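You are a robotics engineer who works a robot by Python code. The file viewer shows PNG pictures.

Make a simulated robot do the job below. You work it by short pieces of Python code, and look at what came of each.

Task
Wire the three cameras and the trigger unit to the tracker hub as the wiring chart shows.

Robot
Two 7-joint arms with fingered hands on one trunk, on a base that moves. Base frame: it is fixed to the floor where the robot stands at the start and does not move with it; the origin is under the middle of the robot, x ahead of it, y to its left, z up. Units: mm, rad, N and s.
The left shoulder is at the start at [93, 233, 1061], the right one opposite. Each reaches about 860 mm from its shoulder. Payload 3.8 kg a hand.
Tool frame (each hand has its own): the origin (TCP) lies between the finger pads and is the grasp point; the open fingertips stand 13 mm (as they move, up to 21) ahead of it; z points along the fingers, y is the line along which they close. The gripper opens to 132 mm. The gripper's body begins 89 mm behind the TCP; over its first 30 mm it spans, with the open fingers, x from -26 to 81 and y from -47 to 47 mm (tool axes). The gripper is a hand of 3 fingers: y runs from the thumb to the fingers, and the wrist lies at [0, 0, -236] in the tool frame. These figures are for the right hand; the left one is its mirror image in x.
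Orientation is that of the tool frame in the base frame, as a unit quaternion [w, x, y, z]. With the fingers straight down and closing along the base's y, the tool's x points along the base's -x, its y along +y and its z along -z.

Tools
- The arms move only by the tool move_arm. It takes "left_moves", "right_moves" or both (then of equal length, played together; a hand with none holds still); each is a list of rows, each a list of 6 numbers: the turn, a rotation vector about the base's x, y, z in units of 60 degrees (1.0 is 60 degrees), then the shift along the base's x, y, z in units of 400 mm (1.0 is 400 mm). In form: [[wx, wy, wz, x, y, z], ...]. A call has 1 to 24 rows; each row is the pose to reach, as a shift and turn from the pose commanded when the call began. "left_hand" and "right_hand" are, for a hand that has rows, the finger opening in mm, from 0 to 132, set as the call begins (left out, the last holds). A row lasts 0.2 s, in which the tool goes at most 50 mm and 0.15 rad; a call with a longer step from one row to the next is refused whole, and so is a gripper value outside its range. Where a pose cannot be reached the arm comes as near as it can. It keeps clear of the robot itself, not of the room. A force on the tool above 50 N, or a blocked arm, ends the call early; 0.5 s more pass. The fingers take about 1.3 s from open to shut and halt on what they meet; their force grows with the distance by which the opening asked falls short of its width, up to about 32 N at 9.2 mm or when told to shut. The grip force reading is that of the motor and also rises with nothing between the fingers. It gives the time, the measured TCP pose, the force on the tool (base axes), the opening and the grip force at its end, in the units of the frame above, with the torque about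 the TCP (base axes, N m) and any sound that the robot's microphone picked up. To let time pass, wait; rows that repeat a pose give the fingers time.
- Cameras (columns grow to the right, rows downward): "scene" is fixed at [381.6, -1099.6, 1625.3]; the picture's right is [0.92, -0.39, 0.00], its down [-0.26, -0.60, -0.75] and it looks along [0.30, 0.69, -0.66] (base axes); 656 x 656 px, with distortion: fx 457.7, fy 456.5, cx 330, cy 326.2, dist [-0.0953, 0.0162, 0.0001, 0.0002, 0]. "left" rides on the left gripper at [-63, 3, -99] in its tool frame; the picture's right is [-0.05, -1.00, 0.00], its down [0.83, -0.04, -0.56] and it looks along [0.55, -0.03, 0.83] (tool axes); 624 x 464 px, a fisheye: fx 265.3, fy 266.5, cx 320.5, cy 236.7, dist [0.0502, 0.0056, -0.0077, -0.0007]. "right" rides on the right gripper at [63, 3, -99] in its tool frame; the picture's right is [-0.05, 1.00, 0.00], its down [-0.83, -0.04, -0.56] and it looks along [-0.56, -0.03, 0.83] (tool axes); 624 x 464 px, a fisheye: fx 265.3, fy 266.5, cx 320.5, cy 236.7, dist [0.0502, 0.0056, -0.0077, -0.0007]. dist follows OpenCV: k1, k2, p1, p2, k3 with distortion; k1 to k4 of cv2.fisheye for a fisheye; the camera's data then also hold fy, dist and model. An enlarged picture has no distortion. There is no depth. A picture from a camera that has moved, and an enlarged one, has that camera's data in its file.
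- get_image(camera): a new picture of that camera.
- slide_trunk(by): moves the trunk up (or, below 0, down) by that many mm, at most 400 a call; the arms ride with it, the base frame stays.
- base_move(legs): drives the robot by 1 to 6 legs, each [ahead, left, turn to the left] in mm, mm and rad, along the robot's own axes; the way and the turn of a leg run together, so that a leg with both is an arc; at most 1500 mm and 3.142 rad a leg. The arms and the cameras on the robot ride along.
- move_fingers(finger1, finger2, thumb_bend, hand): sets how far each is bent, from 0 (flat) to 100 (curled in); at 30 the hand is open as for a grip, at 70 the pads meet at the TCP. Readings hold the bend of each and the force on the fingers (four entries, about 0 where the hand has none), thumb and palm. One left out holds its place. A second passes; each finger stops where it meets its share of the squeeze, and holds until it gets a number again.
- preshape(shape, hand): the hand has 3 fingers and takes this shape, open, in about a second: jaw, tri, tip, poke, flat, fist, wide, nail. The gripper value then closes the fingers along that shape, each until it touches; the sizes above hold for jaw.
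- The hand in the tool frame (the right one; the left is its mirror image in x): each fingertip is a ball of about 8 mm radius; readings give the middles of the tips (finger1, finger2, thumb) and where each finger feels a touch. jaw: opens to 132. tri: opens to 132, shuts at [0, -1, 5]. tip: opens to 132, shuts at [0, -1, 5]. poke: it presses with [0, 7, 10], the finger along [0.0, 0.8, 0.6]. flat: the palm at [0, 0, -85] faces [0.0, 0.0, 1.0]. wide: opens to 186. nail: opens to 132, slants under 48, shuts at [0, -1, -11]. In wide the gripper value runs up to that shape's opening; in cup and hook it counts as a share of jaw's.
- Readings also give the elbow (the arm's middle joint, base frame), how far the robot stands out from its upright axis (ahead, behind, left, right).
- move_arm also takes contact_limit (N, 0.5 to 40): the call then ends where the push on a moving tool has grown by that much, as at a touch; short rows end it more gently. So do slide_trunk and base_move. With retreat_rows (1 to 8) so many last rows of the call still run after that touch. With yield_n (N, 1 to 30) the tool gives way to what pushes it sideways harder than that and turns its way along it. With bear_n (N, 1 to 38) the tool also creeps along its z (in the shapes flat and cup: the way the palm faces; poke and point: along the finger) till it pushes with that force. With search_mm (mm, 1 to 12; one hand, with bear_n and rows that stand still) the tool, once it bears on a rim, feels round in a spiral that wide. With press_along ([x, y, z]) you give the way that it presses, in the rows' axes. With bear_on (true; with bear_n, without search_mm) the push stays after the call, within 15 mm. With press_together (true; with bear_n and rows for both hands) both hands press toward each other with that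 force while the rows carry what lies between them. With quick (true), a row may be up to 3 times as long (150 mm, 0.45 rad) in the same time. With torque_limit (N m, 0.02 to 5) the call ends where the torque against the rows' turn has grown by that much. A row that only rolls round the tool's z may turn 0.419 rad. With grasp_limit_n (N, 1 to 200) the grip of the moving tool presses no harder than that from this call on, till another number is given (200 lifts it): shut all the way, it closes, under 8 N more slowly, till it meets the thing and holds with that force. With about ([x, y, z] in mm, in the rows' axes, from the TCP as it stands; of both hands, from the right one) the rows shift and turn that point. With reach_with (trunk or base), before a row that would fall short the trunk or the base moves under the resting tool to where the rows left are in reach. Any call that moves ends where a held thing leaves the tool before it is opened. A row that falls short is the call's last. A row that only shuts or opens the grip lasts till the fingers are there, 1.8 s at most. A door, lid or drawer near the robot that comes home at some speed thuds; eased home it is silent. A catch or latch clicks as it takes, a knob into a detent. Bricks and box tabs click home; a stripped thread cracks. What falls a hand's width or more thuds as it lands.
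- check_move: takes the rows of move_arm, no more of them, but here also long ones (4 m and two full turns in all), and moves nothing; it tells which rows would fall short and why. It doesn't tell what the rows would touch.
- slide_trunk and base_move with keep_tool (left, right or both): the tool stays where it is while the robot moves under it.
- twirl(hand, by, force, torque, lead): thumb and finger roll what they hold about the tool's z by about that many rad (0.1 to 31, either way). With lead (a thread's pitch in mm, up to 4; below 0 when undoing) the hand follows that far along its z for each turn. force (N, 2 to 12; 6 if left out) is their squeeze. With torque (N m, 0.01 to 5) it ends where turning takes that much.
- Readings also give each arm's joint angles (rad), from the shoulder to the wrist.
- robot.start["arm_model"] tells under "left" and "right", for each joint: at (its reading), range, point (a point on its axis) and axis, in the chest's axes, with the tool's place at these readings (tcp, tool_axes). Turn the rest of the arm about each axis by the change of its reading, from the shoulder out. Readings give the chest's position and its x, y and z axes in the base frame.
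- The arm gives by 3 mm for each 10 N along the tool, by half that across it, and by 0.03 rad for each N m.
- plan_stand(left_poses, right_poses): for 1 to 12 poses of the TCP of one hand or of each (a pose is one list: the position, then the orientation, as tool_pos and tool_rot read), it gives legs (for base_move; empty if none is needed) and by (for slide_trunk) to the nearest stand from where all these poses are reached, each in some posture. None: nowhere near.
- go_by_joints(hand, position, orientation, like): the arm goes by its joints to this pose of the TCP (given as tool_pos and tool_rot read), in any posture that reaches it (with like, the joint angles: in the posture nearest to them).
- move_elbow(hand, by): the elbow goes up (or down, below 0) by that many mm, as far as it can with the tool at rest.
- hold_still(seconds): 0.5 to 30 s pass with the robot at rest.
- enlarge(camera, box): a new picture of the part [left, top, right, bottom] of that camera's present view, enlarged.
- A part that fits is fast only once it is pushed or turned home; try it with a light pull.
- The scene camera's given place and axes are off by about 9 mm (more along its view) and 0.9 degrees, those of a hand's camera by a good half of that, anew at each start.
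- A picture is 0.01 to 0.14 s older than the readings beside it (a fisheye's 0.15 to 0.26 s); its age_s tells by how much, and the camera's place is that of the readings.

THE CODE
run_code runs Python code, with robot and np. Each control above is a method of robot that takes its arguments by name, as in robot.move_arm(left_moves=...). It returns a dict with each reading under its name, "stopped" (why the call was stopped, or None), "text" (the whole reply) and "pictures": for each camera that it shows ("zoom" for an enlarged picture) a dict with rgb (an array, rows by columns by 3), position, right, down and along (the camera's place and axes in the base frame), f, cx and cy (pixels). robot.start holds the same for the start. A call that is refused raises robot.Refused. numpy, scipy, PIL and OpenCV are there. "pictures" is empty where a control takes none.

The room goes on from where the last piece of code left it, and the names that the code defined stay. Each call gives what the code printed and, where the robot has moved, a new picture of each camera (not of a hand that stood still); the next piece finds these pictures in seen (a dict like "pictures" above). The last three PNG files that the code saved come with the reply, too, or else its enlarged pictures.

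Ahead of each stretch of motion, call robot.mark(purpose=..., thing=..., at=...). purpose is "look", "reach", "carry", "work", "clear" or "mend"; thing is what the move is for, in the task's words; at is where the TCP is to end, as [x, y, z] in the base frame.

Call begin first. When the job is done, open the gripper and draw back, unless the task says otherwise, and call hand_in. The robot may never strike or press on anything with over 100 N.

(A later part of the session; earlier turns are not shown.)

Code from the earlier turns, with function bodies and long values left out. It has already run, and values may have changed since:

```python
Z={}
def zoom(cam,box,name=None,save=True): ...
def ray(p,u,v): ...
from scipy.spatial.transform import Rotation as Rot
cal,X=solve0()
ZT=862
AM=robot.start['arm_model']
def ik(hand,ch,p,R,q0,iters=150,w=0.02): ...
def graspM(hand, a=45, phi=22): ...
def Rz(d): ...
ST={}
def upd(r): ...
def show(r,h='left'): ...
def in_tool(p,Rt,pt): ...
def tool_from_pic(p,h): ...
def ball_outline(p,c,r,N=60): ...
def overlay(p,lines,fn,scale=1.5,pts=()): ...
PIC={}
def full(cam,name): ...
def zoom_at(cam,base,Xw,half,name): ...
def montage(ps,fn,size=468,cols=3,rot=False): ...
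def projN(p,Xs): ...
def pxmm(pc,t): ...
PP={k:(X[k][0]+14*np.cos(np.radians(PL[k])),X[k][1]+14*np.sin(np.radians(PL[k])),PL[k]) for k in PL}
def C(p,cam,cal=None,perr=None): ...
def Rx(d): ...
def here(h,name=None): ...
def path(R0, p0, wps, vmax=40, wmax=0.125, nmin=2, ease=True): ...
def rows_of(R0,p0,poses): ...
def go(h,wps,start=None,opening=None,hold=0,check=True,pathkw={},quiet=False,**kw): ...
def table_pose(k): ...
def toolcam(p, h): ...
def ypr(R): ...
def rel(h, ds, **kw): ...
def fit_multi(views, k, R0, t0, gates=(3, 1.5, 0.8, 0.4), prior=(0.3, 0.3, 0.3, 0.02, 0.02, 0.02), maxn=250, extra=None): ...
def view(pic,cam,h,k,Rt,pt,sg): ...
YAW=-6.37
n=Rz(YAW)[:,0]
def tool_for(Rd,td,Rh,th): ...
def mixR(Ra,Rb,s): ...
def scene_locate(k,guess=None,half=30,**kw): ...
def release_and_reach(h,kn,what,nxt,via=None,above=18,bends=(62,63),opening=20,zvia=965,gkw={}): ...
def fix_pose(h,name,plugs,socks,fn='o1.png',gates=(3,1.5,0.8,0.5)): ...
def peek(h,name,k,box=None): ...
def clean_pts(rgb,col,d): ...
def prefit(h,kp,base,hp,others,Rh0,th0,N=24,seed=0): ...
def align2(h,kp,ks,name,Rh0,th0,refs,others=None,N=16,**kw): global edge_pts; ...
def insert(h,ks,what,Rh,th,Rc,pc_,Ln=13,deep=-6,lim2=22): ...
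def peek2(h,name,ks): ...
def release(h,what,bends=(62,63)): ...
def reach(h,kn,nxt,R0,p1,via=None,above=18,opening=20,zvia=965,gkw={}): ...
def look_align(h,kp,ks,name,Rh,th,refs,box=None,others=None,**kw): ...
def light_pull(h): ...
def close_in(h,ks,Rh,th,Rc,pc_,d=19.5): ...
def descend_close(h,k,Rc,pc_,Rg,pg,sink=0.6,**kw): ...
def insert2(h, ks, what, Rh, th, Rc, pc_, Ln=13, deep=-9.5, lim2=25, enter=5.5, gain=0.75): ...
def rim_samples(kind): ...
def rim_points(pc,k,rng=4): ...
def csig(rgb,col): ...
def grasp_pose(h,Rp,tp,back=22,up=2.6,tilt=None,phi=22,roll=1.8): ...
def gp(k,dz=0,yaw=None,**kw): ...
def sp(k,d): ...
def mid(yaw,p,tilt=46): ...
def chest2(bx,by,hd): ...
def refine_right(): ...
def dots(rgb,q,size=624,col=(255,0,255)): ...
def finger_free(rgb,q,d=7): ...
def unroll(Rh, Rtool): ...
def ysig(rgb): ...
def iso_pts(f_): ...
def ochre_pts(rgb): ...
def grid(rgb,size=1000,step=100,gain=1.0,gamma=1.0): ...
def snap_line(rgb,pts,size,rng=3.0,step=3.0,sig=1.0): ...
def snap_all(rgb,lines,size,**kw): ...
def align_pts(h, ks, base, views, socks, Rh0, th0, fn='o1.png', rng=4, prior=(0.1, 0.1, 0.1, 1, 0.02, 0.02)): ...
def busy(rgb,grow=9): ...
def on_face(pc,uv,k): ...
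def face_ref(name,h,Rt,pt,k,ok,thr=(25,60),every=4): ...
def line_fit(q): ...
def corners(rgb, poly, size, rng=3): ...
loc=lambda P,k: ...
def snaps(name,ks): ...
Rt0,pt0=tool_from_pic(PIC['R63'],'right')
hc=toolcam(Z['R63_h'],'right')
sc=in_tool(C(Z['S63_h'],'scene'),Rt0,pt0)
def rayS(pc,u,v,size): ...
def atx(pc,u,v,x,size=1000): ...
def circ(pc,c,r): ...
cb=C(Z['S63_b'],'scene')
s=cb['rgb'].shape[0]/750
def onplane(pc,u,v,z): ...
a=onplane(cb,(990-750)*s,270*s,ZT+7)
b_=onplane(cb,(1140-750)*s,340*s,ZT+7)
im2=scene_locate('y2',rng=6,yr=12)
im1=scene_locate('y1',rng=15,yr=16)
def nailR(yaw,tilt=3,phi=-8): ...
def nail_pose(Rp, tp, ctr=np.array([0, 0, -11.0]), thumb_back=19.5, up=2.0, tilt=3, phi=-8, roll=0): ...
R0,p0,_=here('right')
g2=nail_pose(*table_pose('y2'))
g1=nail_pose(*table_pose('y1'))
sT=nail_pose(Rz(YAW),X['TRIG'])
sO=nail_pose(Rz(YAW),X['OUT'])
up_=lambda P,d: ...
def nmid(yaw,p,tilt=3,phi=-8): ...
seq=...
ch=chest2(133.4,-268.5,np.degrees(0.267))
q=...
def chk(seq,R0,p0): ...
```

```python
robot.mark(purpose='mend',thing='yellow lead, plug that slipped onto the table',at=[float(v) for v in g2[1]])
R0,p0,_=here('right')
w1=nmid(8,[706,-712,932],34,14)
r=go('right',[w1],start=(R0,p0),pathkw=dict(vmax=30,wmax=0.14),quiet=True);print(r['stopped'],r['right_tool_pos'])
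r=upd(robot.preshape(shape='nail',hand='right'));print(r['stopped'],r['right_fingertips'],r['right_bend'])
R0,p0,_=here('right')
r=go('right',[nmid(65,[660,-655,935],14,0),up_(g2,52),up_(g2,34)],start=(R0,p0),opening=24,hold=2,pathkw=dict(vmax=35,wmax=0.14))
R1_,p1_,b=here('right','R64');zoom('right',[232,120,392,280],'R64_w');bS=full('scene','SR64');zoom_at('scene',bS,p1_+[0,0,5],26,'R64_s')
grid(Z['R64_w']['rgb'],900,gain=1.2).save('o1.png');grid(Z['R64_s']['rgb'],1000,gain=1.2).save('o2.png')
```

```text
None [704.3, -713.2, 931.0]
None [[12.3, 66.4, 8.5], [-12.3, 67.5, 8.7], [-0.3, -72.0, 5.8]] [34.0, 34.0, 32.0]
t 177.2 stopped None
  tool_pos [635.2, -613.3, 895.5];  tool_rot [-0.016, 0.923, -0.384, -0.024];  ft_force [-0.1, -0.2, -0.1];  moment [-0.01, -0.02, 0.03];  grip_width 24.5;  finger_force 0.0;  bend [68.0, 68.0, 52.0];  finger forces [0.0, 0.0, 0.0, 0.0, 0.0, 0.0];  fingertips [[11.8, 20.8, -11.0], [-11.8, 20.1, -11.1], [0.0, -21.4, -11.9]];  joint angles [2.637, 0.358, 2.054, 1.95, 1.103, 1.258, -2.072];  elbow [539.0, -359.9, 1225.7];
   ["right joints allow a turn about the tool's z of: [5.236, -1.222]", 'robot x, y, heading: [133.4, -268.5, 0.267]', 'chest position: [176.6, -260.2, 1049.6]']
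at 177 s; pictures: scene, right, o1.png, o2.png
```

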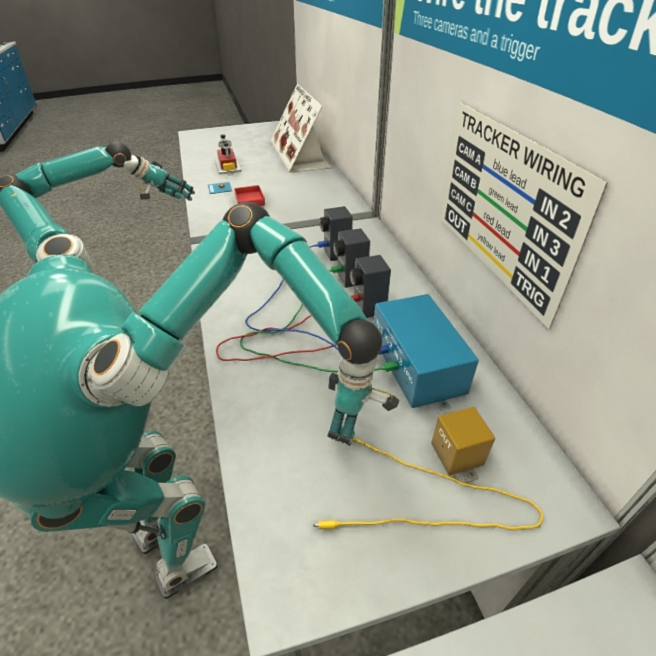

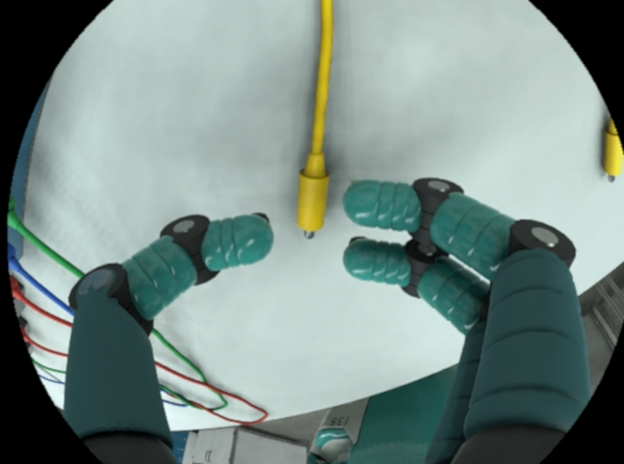

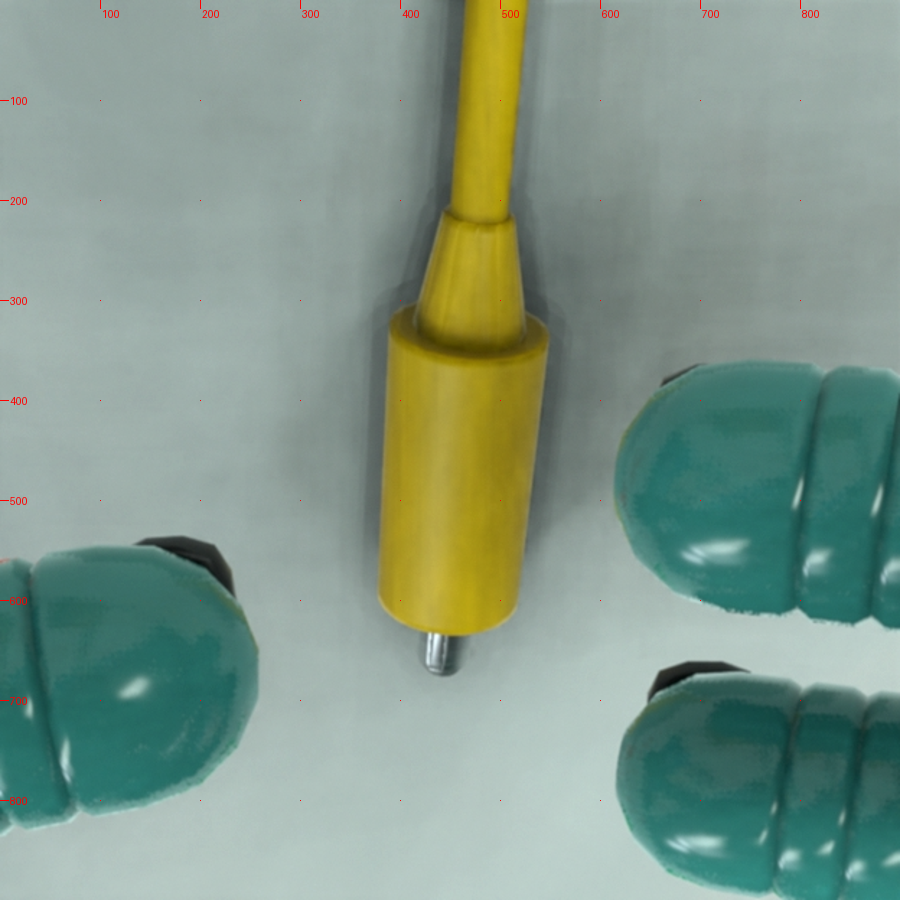

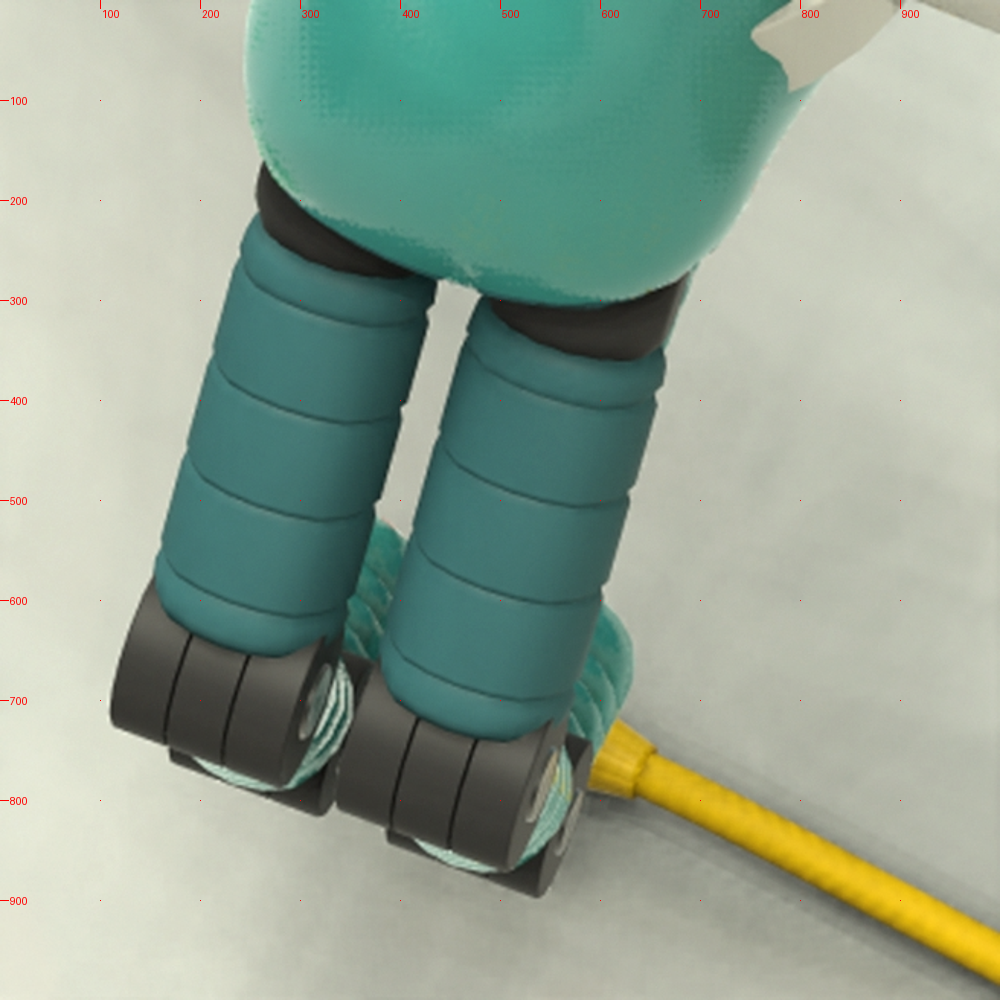

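```python
Rc,pc_,(Rp,tp)=fix_pose('right','R64',['y2','y1'],[],fn='o1.png')
print(ypr(Rp),tp,PP['y2'])
hc=toolcam(PIC['R64'],'right')
def atx0(pc,u,v,x):
    o,d=ray(pc,u,v);return (o+d*(x-o[0])/d[0]).round(1)
zoom('right',[150,150,310,310],'R64_t');zoom('right',[330,150,490,310],'R64_ff')
grid(Z['R64_t']['rgb'],800,gain=1.4).save('o2.png');grid(Z['R64_ff']['rgb'],800,gain=1.4).save('o3.png')
hw_=toolcam(Z['R64_w'],'right')
print('th nail',[atx(hw_,213,545,x,900) for x in(4,5,6)],[atx(hw_,232,585,x,900) for x in(1,2,3)])
print('f2 nail',[atx(hw_,665,668,x,900) for x in(-8,-7)],[atx(hw_,720,662,x,900) for x in(-7,-6)])
print('f1 dip',atx0(hc,437,186,20.5),'f2 dip',atx0(hc,428,250,-3.3),'th dip',atx0(hc,186,226,8.5),'f1 pip',atx0(hc,543,235,22.5),'th pip',atx0(hc,98,283,11))
```

```text
pose err [-1.15 -2.86  2.09] [-0.06  0.05  0.02] sd [0.44 0.39 0.39] plug err [ 0.21  0.3   0.27 -0.01  0.2  -0.27] [(154, 0.11), (172, 0.26)] []
[127.05   0.     0.  ] [ 623.79 -597.99  868.41] (np.float64(623.5829230787741), np.float64(-598.2932287730467), np.float64(126.78669201876998))
th nail [array([  4. , -16.5,  -3.1]), array([  5. , -16. ,  -4.9]), array([  6. , -15.5,  -6.8])] [array([  1. , -15.5,  -3.6]), array([  2. , -15. ,  -5.4]), array([  3. , -14.6,  -7.1])]
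f2 nail [array([-8. , 15.9, -2.9]), array([-7. , 15.7, -4.4])] [array([-7. , 19.8, -3.9]), array([-6. , 19.6, -5.4])]
f1 dip [ 20.5  39.1 -19.8] f2 dip [ -3.3  40.6 -19.1] th dip [  8.5 -41.9 -16.8] f1 pip [ 22.5  53.7 -50.1] th pip [ 11.  -55.8 -48.9]
at 177 s; pictures: o1.png, o2.png, o3.png
```

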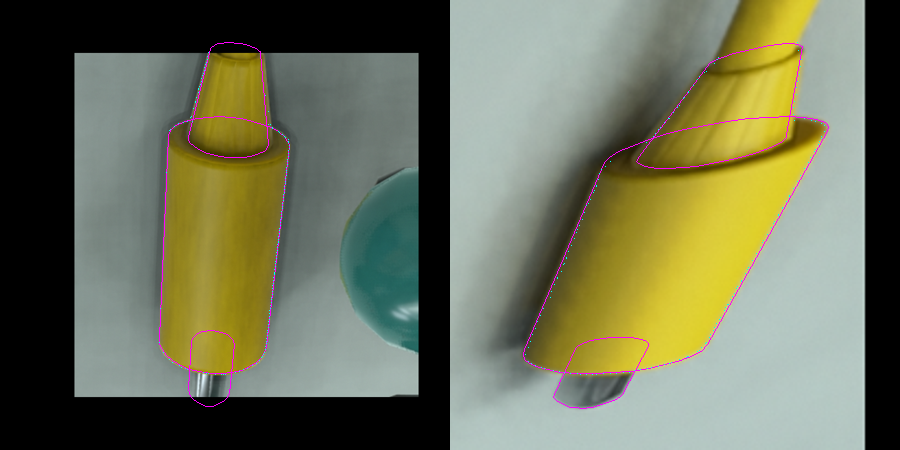

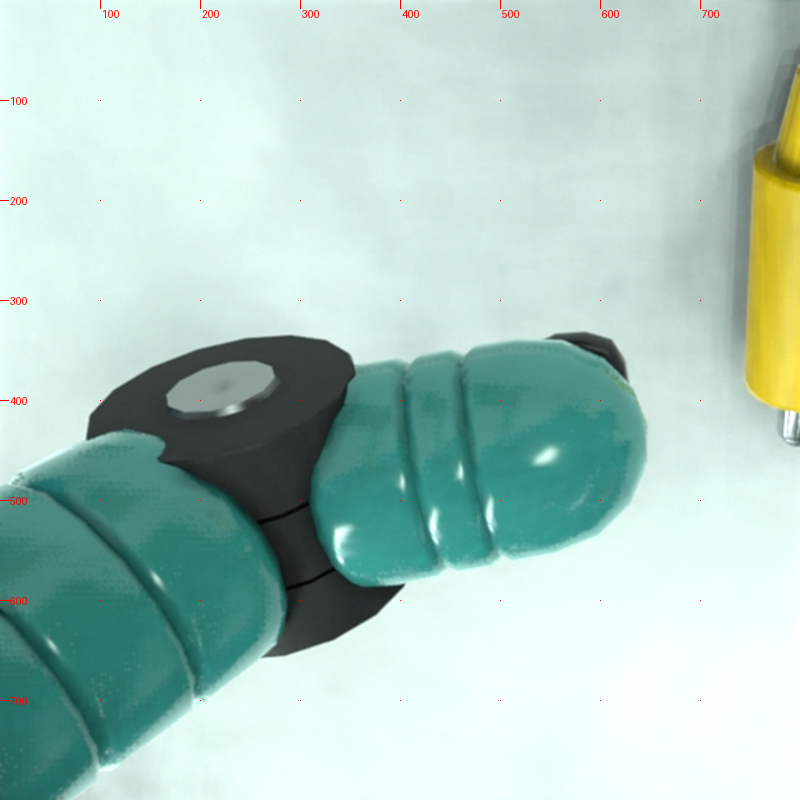

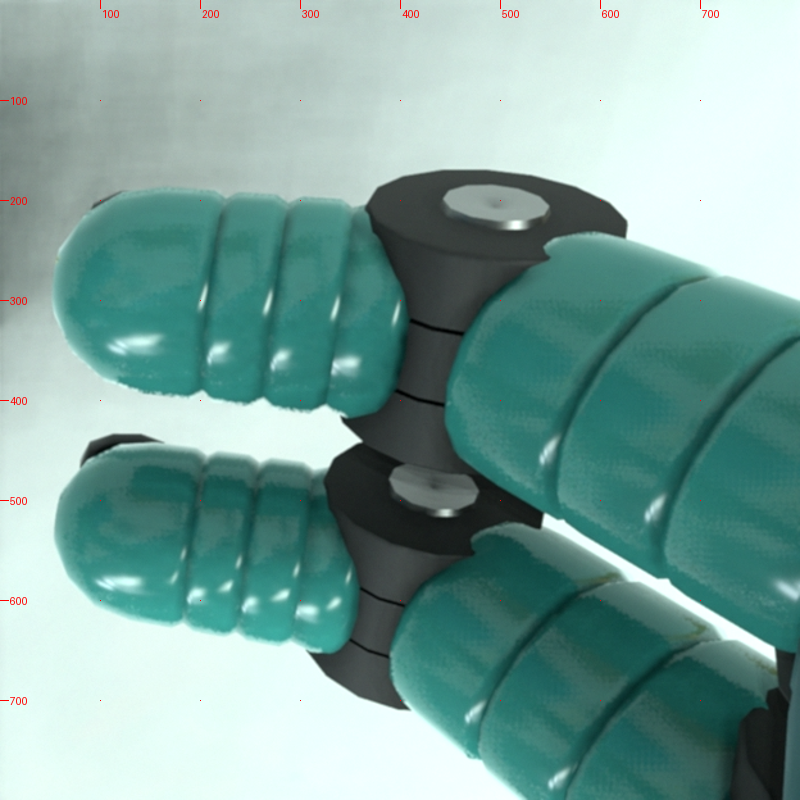

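```python
Ra,pa,(Rpa,tpa)=fix_pose('right','R64',['y2'],[],fn=None)
Rt0,pt0=tool_from_pic(PIC['R64'],'right');print(pt0,pa,pc_)
# where the plug is in the hand's frame under each estimate
for R,p,(Rp_,tp_) in((Rc,pc_,(Rp,tp)),(Ra,pa,(Rpa,tpa))): print(R.T@(tp_-p))
sc=C(Z['R64_s'],'scene')
pts=[]
for p in(pt0,pc_):
    P=np.array([[22.5,53.7,-50.1],[20.5,39.1,-19.8],[-1.5,53.7,-50.1]])@Rt0.T+p
    s=1000/sc['rgb'].shape[0];print(((projN(sc,P)+.5)*s).round(0).tolist(),pxmm(sc,p)*s)
```

```text
pose err [-1.74 -1.92  0.27] [-0.  0. -0.] sd [0.53 0.61 0.8 ] plug err [0.3  0.33 0.22] [(157, 0.13)] []
[ 637.87 -612.01  894.16] [ 636.13 -613.93  894.43] [ 636.73 -614.87  896.25]
[-19.58  -2.3   28.96]
[-18.55  -2.14  27.09]
[[575.0, 736.0], [583.0, 787.0], [341.0, 649.0]] 9.583418758436345
[[578.0, 751.0], [585.0, 801.0], [343.0, 663.0]] 9.622881296478768
at 177 s; pictures: 535_zoom.png
```

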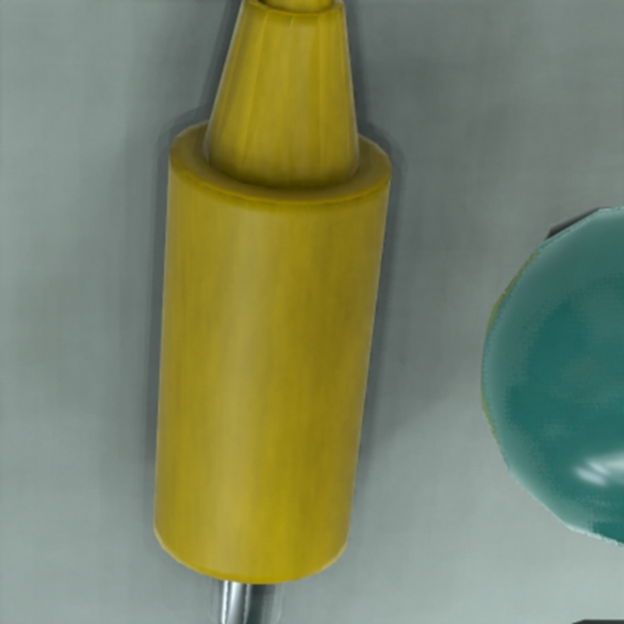

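```python
GN=dict(ctr=np.array([0,-0.45,-11.3]),thumb_back=21.7,up=1.5,tilt=1,phi=-5)
pc_=(pc_+pa)/2;tp=(tp+tpa)/2
Rg,pg=nail_pose(Rp,tp,**GN)
robot.mark(purpose='mend',thing='yellow lead, plug that slipped onto the table',at=[float(v) for v in pg])
dz=pc_[2]-pg[2];print(dz,pg)
poses=[(mixR(Rc,Rg,0.6),pc_+(pg-pc_)*[0.6,0.6,0.3]),(Rg,pg+[0,0,dz*0.38]),(Rg,pg+[0,0,7]),(Rg,pg+[0,0,3.5])]
r=upd(robot.move_arm(right_moves=rows_of(Rc,pc_,poses)));print(r['stopped'],r['right_tool_pos'],r['right_ft_force'])
r=rel('right',[[0,0,0]]*3,bear_n=3);show(r,'right')
R1_,p1_,b=here('right','R65');zoom('right',[252,150,372,270],'R65_w');bS=full('scene','SR65');zoom_at('scene',bS,tp-Rp[:,0]*20,26,'R65_s')
montage([Z['R65_w'],Z['R65_s']],'o1.png',700)
```

```text
36.73284544621788 [ 637.2  -616.41  858.61]
None [634.4, -614.7, 859.8] [0.1, 0.1, -0.5]
t 179.2 stopped None
  tool_pos [636.7, -616.2, 858.2];  tool_rot [-0.001, 0.915, -0.404, -0.008];  ft_force [0.4, 0.1, 0.1];  moment [-0.02, -0.02, -0.02];  grip_width 24.5;  finger_force 0.2;  bend [68.0, 68.0, 52.0];  finger forces [0.0, 0.0, 0.1, 0.0, 0.1, 0.0];  fingertips [[11.8, 20.8, -11.0], [-11.8, 20.1, -11.1], [0.0, -21.4, -11.9]];  joint angles [2.597, 0.351, 2.124, 1.995, 1.187, 1.148, -2.068];  elbow [546.3, -356.9, 1209.3];
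   ["right joints allow a turn about the tool's z of: [5.061, -1.222]", 'robot x, y, heading: [133.4, -268.5, 0.267]', 'chest position: [177.3, -259.9, 1046.7]']
at 179 s; pictures: scene, right, o1.png
```

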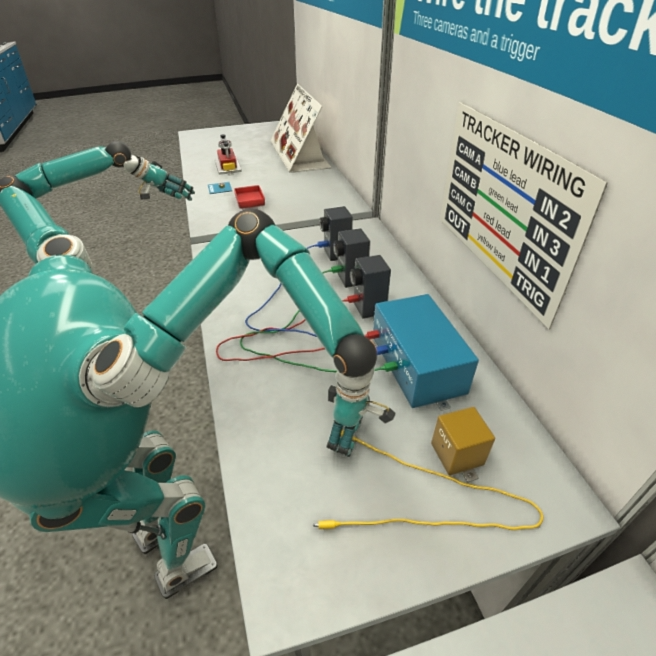

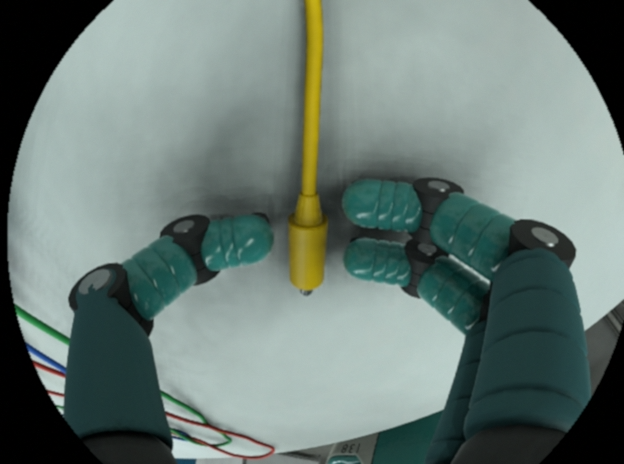

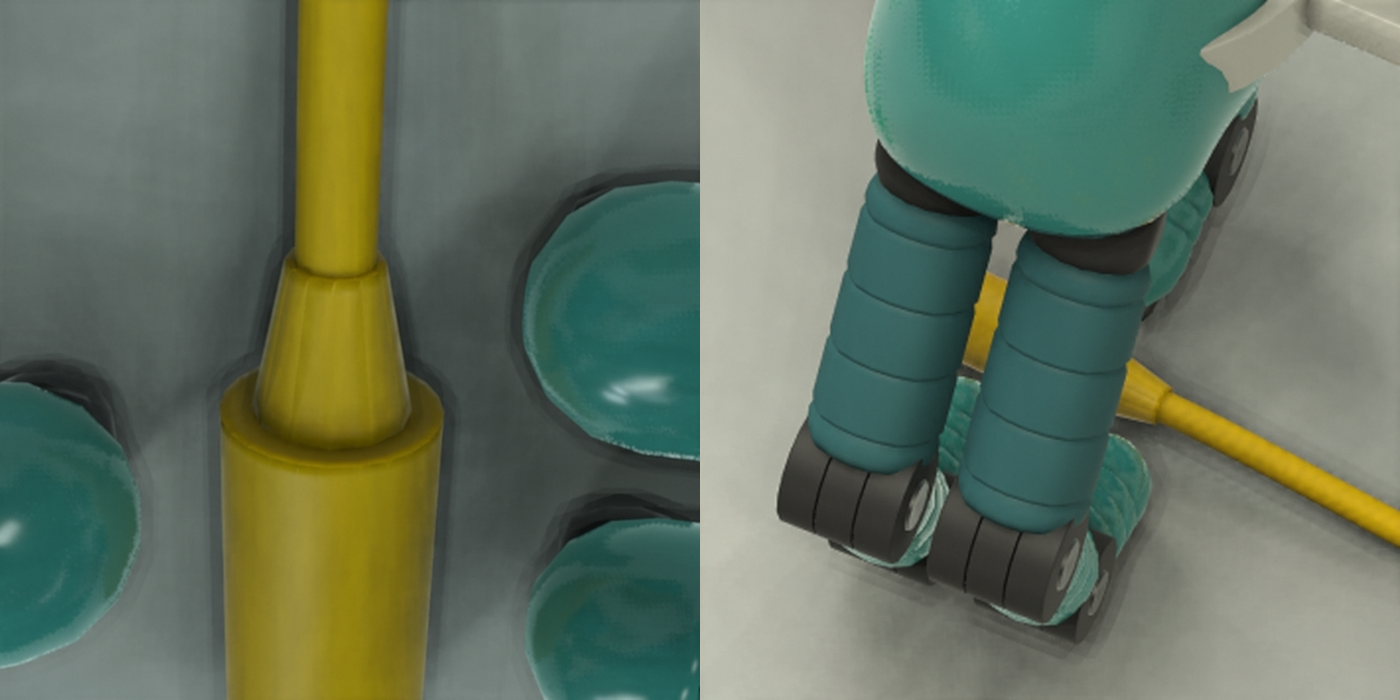

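```python
NB=[266,165,366,305];NB=[248,178,378,308]
def in_hand(name,Rh0,th0,extra=[],fn='o1.png',gates=(2.5,1.2,0.6,0.35)):
    Rt0,pt0=tool_from_pic(PIC[name],'right')
    V=[view(Z[name+'_f'],'right','right','y2',Rt0,pt0,0.01)]+[view(Z[z],'scene','right','y2',Rt0,pt0,1.5) for z in extra]
    R,t,info,ims=fit_multi(V,'y2',Rh0,th0,gates=gates,prior=(0.2,0.2,0.2,1,0.03,0.03));print(info)
    print('ypr',ypr(Rt0@R),'at',Rt0@t+pt0,'tips in plug',[(R.T@(np.array(v)-t)).round(1).tolist() for v in ST['right_fingertips']])
    montage(ims,fn,600);return R,t
zoom('right',NB,'R65_f')
Rh0_=Rg.T@Rp;th0_=Rg.T@(tp-pg)
Rh,th=in_hand('R65',Rh0_,th0_,['R65_s'])
print(r['text'][-600:])
```

```text
{'rms': [0.11, 0.08], 'n': [252, 170], 'sd': array([0.25, 0.07, 0.27, 1.12, 0.47, 0.21]), 'off': array([-0.  , -0.  , -0.  ,  0.98, -0.03,  0.32])}
ypr [127.02   0.24   0.17] at [ 623.99 -596.87  866.49] tips in plug [[-37.5, 20.3, 2.5], [-13.9, 21.8, 3.0], [-21.8, -20.6, 3.5]]
il
right_bend: [68.0, 68.0, 52.0]
right_finger forces: [0.0, 0.0, 0.1, 0.0, 0.1, 0.0]
right_fingertips: [[11.8, 20.8, -11.0], [-11.8, 20.1, -11.1], [0.0, -21.4, -11.9]]
right_joint angles: [2.597, 0.351, 2.124, 1.995, 1.187, 1.148, -2.068]
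right_elbow: [546.3, -356.9, 1209.3]
right joints allow a turn about the tool's z of: [5.061, -1.222]
trunk travel left (down, up): [-349.0, 132.0]
robot x, y, heading: [133.4, -268.5, 0.267]
stands out: [547.0, 280.0, 611.0, 551.0]
chest position: [177.3, -259.9, 1046.7]
chest axes: [[0.8409, 0.2344, -0.4878], [-0.2685, 0.9633, 0.0], [0.4699, 0.131, 0.873]]
at 179 s; pictures: o1.png
```

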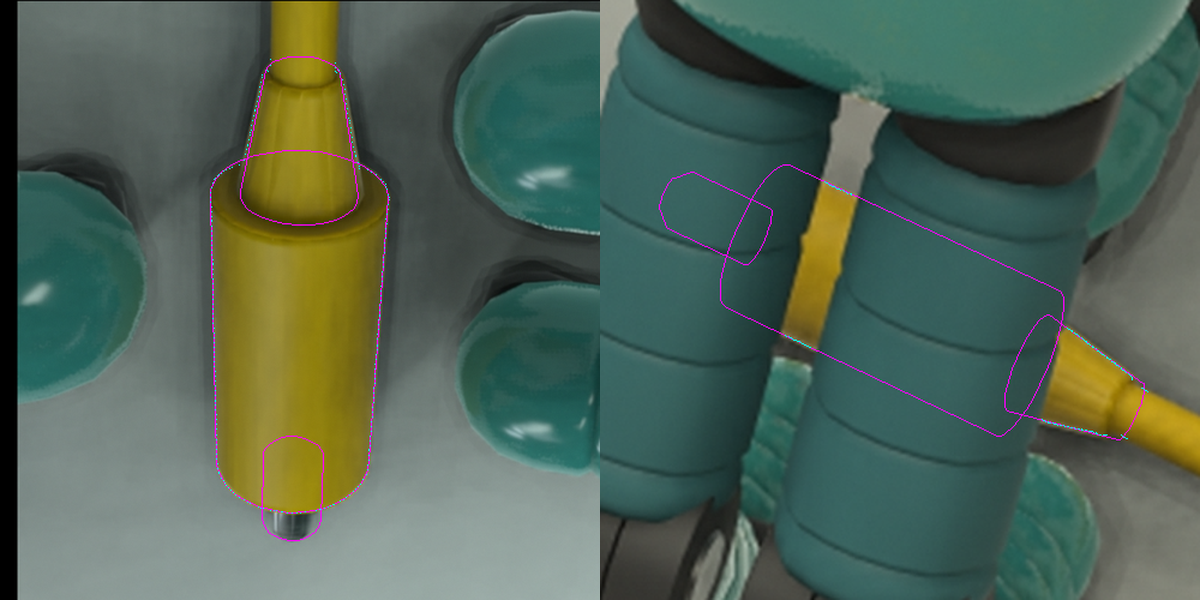

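```python
r=rel('right',[[0,0,0]]*3,bear_n=3,bear_on=True);print(r['right_tool_pos'],r['right_ft_force'],r['right_finger forces'],r['right_fingertips'])
if r['right_ft_force'][2]>1.0 or sum(r['right_finger forces'])>1.5:
    r=rel('right',[[0,0,0]]*2,right_hand=0,grasp_limit_n=7.5,bear_n=3);show(r,'right')
R1_,p1_,b=here('right','R66');zoom('right',NB,'R66_f');bS=full('scene','SR66');zoom_at('scene',bS,tp-Rp[:,0]*20,26,'R66_s')
Rh,th=in_hand('R66',Rh,th,['R66_s'])
```

```text
[636.0, -616.4, 856.9] [-0.5, 0.0, 4.2] [2.5, 0.0, 0.1, 0.0, 2.5, 0.1] [[11.8, 20.8, -11.0], [-11.8, 20.1, -11.1], [0.0, -21.4, -11.9]]
t 181.1 stopped None
  tool_pos [636.0, -615.7, 857.7];  tool_rot [-0.001, 0.915, -0.404, -0.008];  ft_force [0.3, -0.4, 4.7];  moment [0.0, -0.01, 0.01];  grip_width 8.8;  finger_force 4.9;  bend [73.0, 73.0, 57.0];  finger forces [2.6, 2.8, 0.0, 0.0, 5.1, 0.0];  fingertips [[11.9, 10.1, -11.1], [-12.1, 11.7, -10.3], [-0.2, -14.6, -12.0]];  joint angles [2.595, 0.351, 2.126, 1.997, 1.19, 1.147, -2.072];  elbow [546.3, -356.9, 1209.3];
   ["right joints allow a turn about the tool's z of: [5.061, -1.222]", 'robot x, y, heading: [133.4, -268.5, 0.267]', 'chest position: [177.0, -259.7, 1046.7]']
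{'rms': [0.1, 0.11], 'n': [307, 112], 'sd': array([0.24, 0.06, 0.23, 1.12, 0.5 , 0.15]), 'off': array([-0.  ,  0.  , -0.  ,  1.6 , -0.17,  0.25])}
ypr [127.2    0.25   0.02] at [ 622.81 -597.05  867.26] tips in plug [[-35.9, 9.8, 0.3], [-12.1, 13.5, -0.1], [-21.7, -13.7, 1.3]]
at 181 s; pictures: scene, right, o1.png
```

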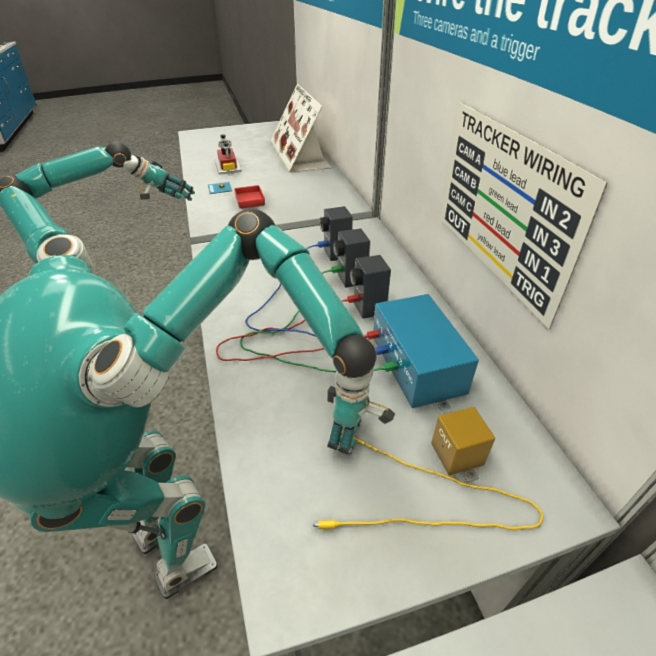

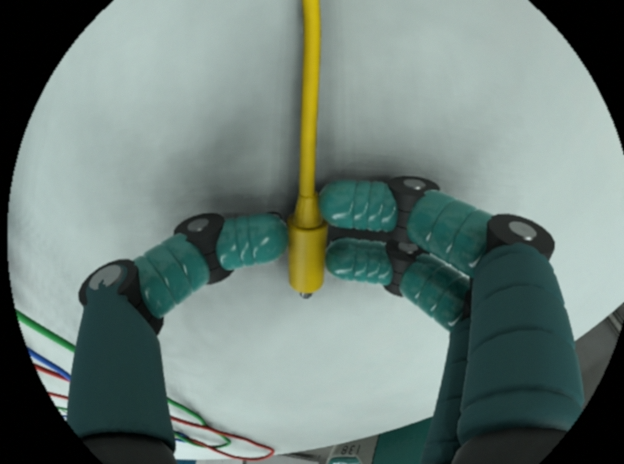

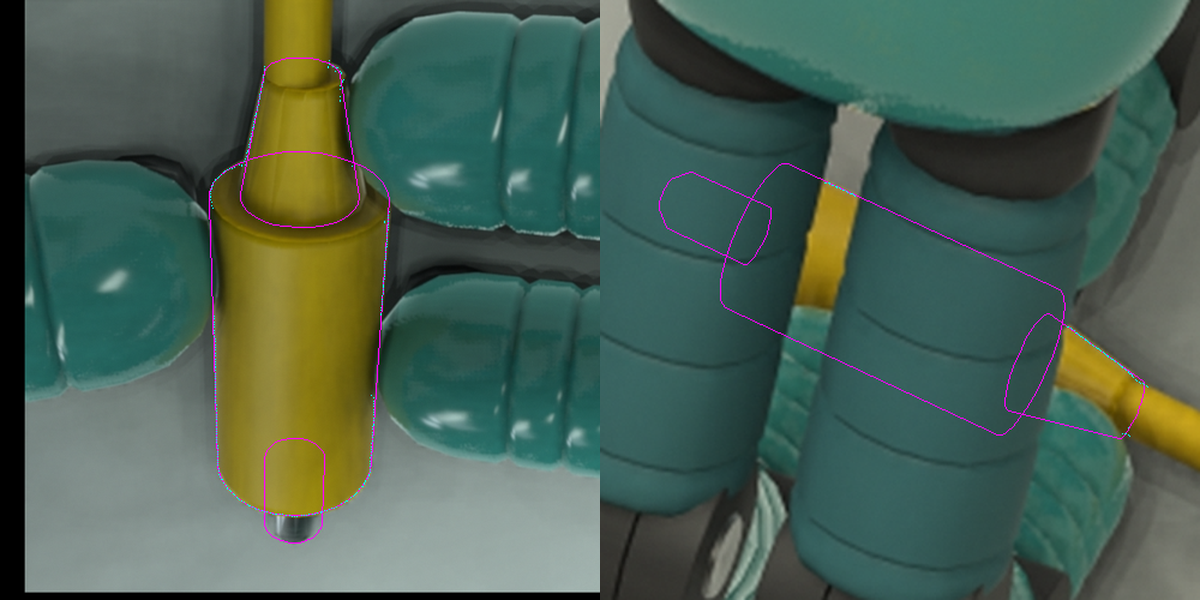

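```python
r=rel('right',[[0,0,0.4],[0,0,1.0]],right_hand=0,grasp_limit_n=22);show(r,'right')
R1_,p1_,b=here('right','R67');zoom('right',NB,'R67_f')
Rh,th=in_hand('R67',Rh,th,[])
```

```text
t 181.8 stopped None
  tool_pos [635.3, -614.9, 855.8];  tool_rot [-0.001, 0.915, -0.404, -0.008];  ft_force [0.3, -0.2, 0.7];  moment [-0.01, -0.01, 0.0];  grip_width 6.7;  finger_force 21.4;  bend [74.0, 73.0, 89.0];  finger forces [8.5, 9.2, 0.0, 0.0, 17.9, 0.0];  fingertips [[12.5, 8.5, -11.7], [-12.2, 10.5, -10.6], [-0.7, -12.2, -13.2]];  joint angles [2.595, 0.349, 2.128, 1.997, 1.19, 1.147, -2.068];  elbow [546.3, -356.9, 1209.3];
   ["right joints allow a turn about the tool's z of: [5.061, -1.222]", 'robot x, y, heading: [133.4, -268.5, 0.267]', 'chest position: [177.3, -259.9, 1046.7]']
{'rms': [0.08], 'n': [330], 'sd': array([0.35, 0.06, 0.26, 1.13, 1.07, 0.15]), 'off': array([ 0., -0., -0.])}
ypr [127.86   1.51   0.06] at [ 623.15 -595.58  867.59] tips in plug [[-36.2, 8.9, -0.6], [-11.7, 12.8, -0.7], [-21.5, -10.7, 1.4]]
at 182 s; pictures: scene, o1.png
```

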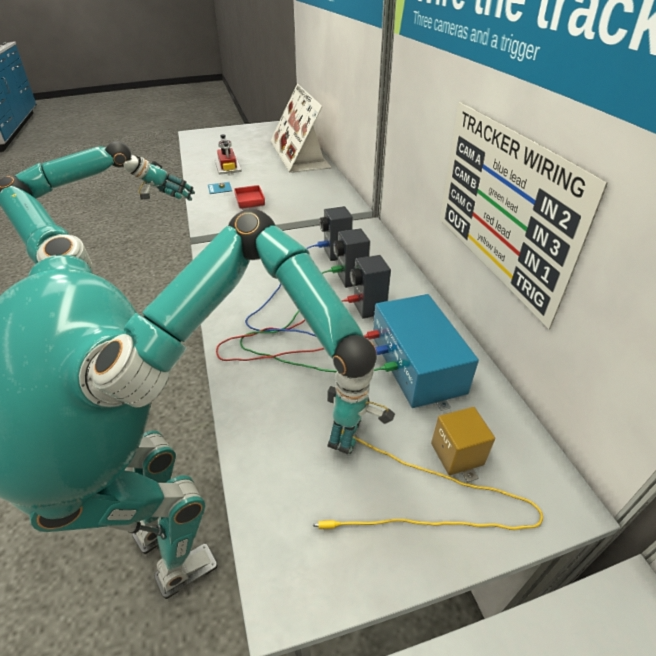

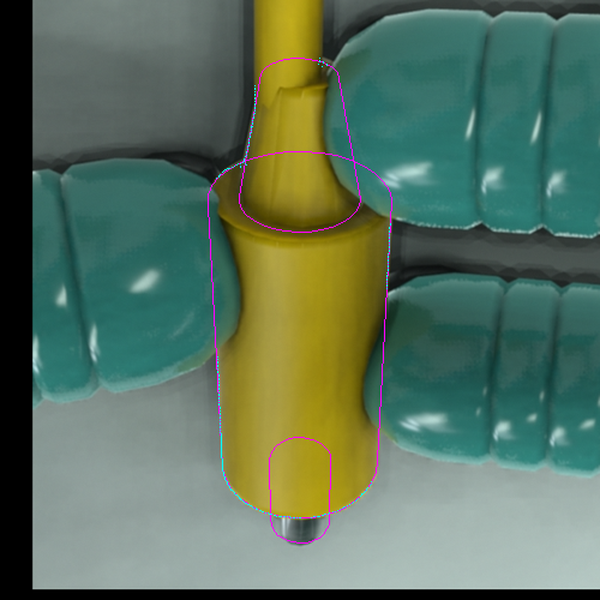

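```python
Rc,pc_,_=here('right')
def pose_r(ks,d,Rh,th,roll=0): return tool_for(Rz(YAW)@Rx(roll),X[ks]-n*d,Rh,th)
Rt,pt=pose_r('TRIG',27,Rh,th,10)
print(Rt.round(2),pt)
wps=[(Rc,pc_+[0,0,16]),(Rz(-35)@Rc,np.array([655,-608,895.])),(Rz(-90)@Rx(5)@Rc if False else mixR(Rz(-80)@Rc,Rt,0.3),np.array([715,-575,903.])),(Rt,pt)]
poses=[(Rc,pc_+[0,0,7])]+path(Rc,pc_+[0,0,7],wps,vmax=16,wmax=0.14,ease=True)
poses+=[poses[-1]]*2
st=[np.linalg.norm(Rot.from_matrix(b[0]@a[0].T).as_rotvec()) for a,b in zip([(Rc,pc_)]+poses,poses)]
print(len(poses),max(st));print(np.array([p for R,p in poses]).round(0).tolist())
c=robot.check_move(right_moves=rows_of(Rc,pc_,poses[:24]))['text'];print(c)
if len(poses)<=24 and 'every row is in reach' in c:
    robot.mark(purpose='carry',thing='yellow lead, plug for TRIG',at=[float(v) for v in pt])
    r=upd(robot.move_arm(right_moves=rows_of(Rc,pc_,poses)));show(r,'right')
    R1_,p1_,b=here('right','R68');zoom('right',[248,190,378,320],'R68_f');bS=full('scene','SR68');zoom_at('scene',bS,X['TRIG']-n*22,17,'R68_s')
    montage([Z['R68_f'],Z['R68_s']],'o1.png',700)
```

```text
[[-1.    0.03  0.06]
 [ 0.04  0.98  0.17]
 [-0.05  0.17 -0.98]] [ 746.9  -556.13  895.  ]
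23 0.1305512679694687
[[636.0, -615.0, 863.0], [636.0, -615.0, 872.0], [637.0, -614.0, 880.0], [641.0, -613.0, 886.0], [646.0, -611.0, 890.0], [651.0, -609.0, 893.0], [656.0, -607.0, 895.0], [662.0, -605.0, 897.0], [669.0, -601.0, 899.0], [677.0, -597.0, 900.0], [685.0, -593.0, 901.0], [693.0, -588.0, 902.0], [701.0, -583.0, 902.0], [708.0, -579.0, 903.0], [715.0, -575.0, 903.0], [722.0, -571.0, 903.0], [728.0, -567.0, 901.0], [735.0, -564.0, 900.0], [741.0, -560.0, 898.0], [745.0, -557.0, 896.0], [747.0, -556.0, 895.0], [747.0, -556.0, 895.0], [747.0, -556.0, 895.0]]
every row is in reach
right fingertips at the last pose, as now bent (base frame): [[734.0, -550.0, 908.0], [758.0, -549.0, 909.0], [746.0, -572.0, 906.0]]
t 186.5 stopped None
  tool_pos [747.0, -558.2, 895.4];  tool_rot [0.028, 0.017, 0.996, 0.085];  ft_force [-0.3, 0.7, 0.3];  moment [0.02, -0.02, 0.03];  grip_width 7.0;  finger_force 21.8;  bend [74.0, 73.0, 89.0];  finger forces [8.4, 9.2, 0.0, 0.0, 18.2, 0.0];  fingertips [[12.5, 9.1, -10.7], [-12.2, 10.5, -10.6], [-0.7, -12.2, -13.2]];  joint angles [2.395, 0.3, 1.95, 1.613, 1.415, 1.581, 0.517];  elbow [572.1, -348.6, 1153.3];
   ["right joints allow a turn about the tool's z of: [2.443, -3.84]", 'robot x, y, heading: [133.4, -268.5, 0.267]', 'chest position: [176.9, -260.4, 1051.0]']
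at 187 s; pictures: scene, right, o1.png
```

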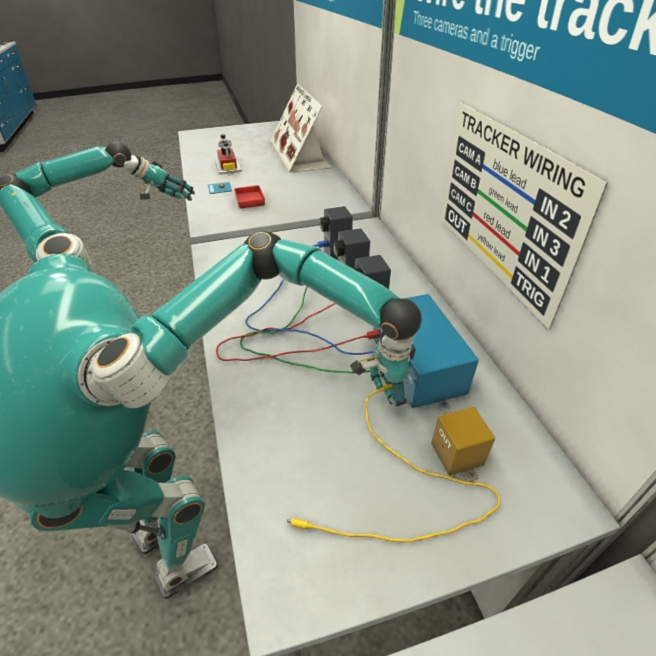

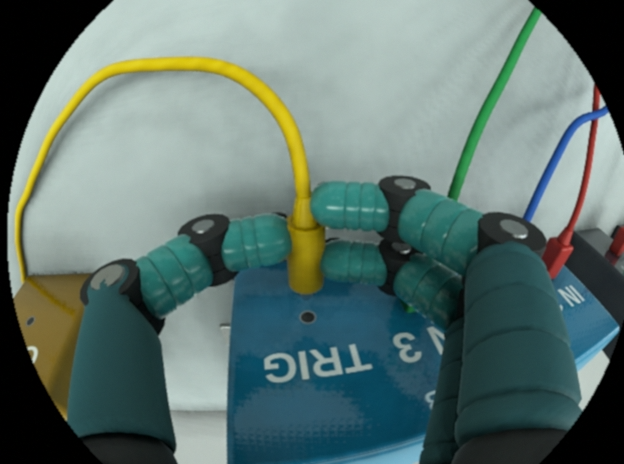

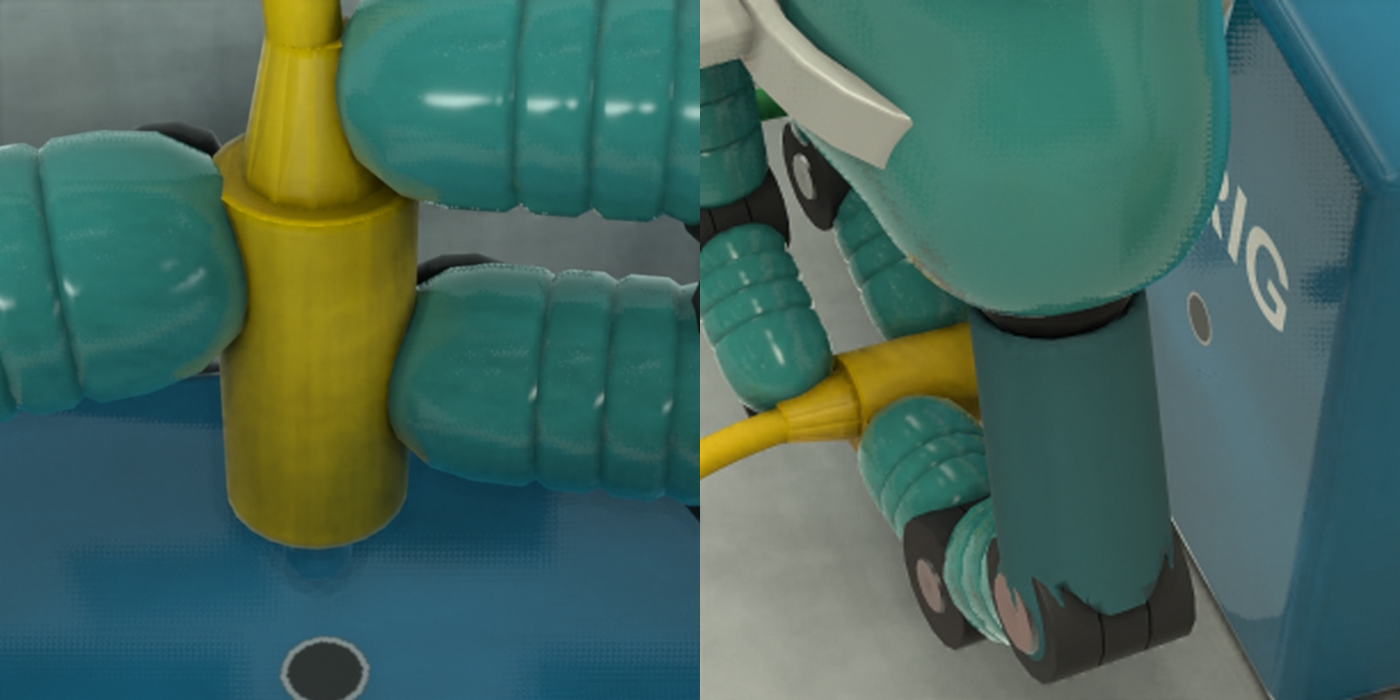

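```python
zoom('right',[256,186,360,290],'R68_a');zoom('right',[268,252,348,332],'R68_b')
zoom_at('scene',PIC['SR68'],X['TRIG']-n*32,17,'R68_s2')
grid(Z['R68_a']['rgb'],1000,gain=1.3).save('o1.png');grid(Z['R68_b']['rgb'],1000,gain=1.7).save('o2.png');grid(Z['R68_s2']['rgb'],1000,gain=1.3).save('o3.png')
```

```text
at 187 s; pictures: o1.png, o2.png, o3.png
```

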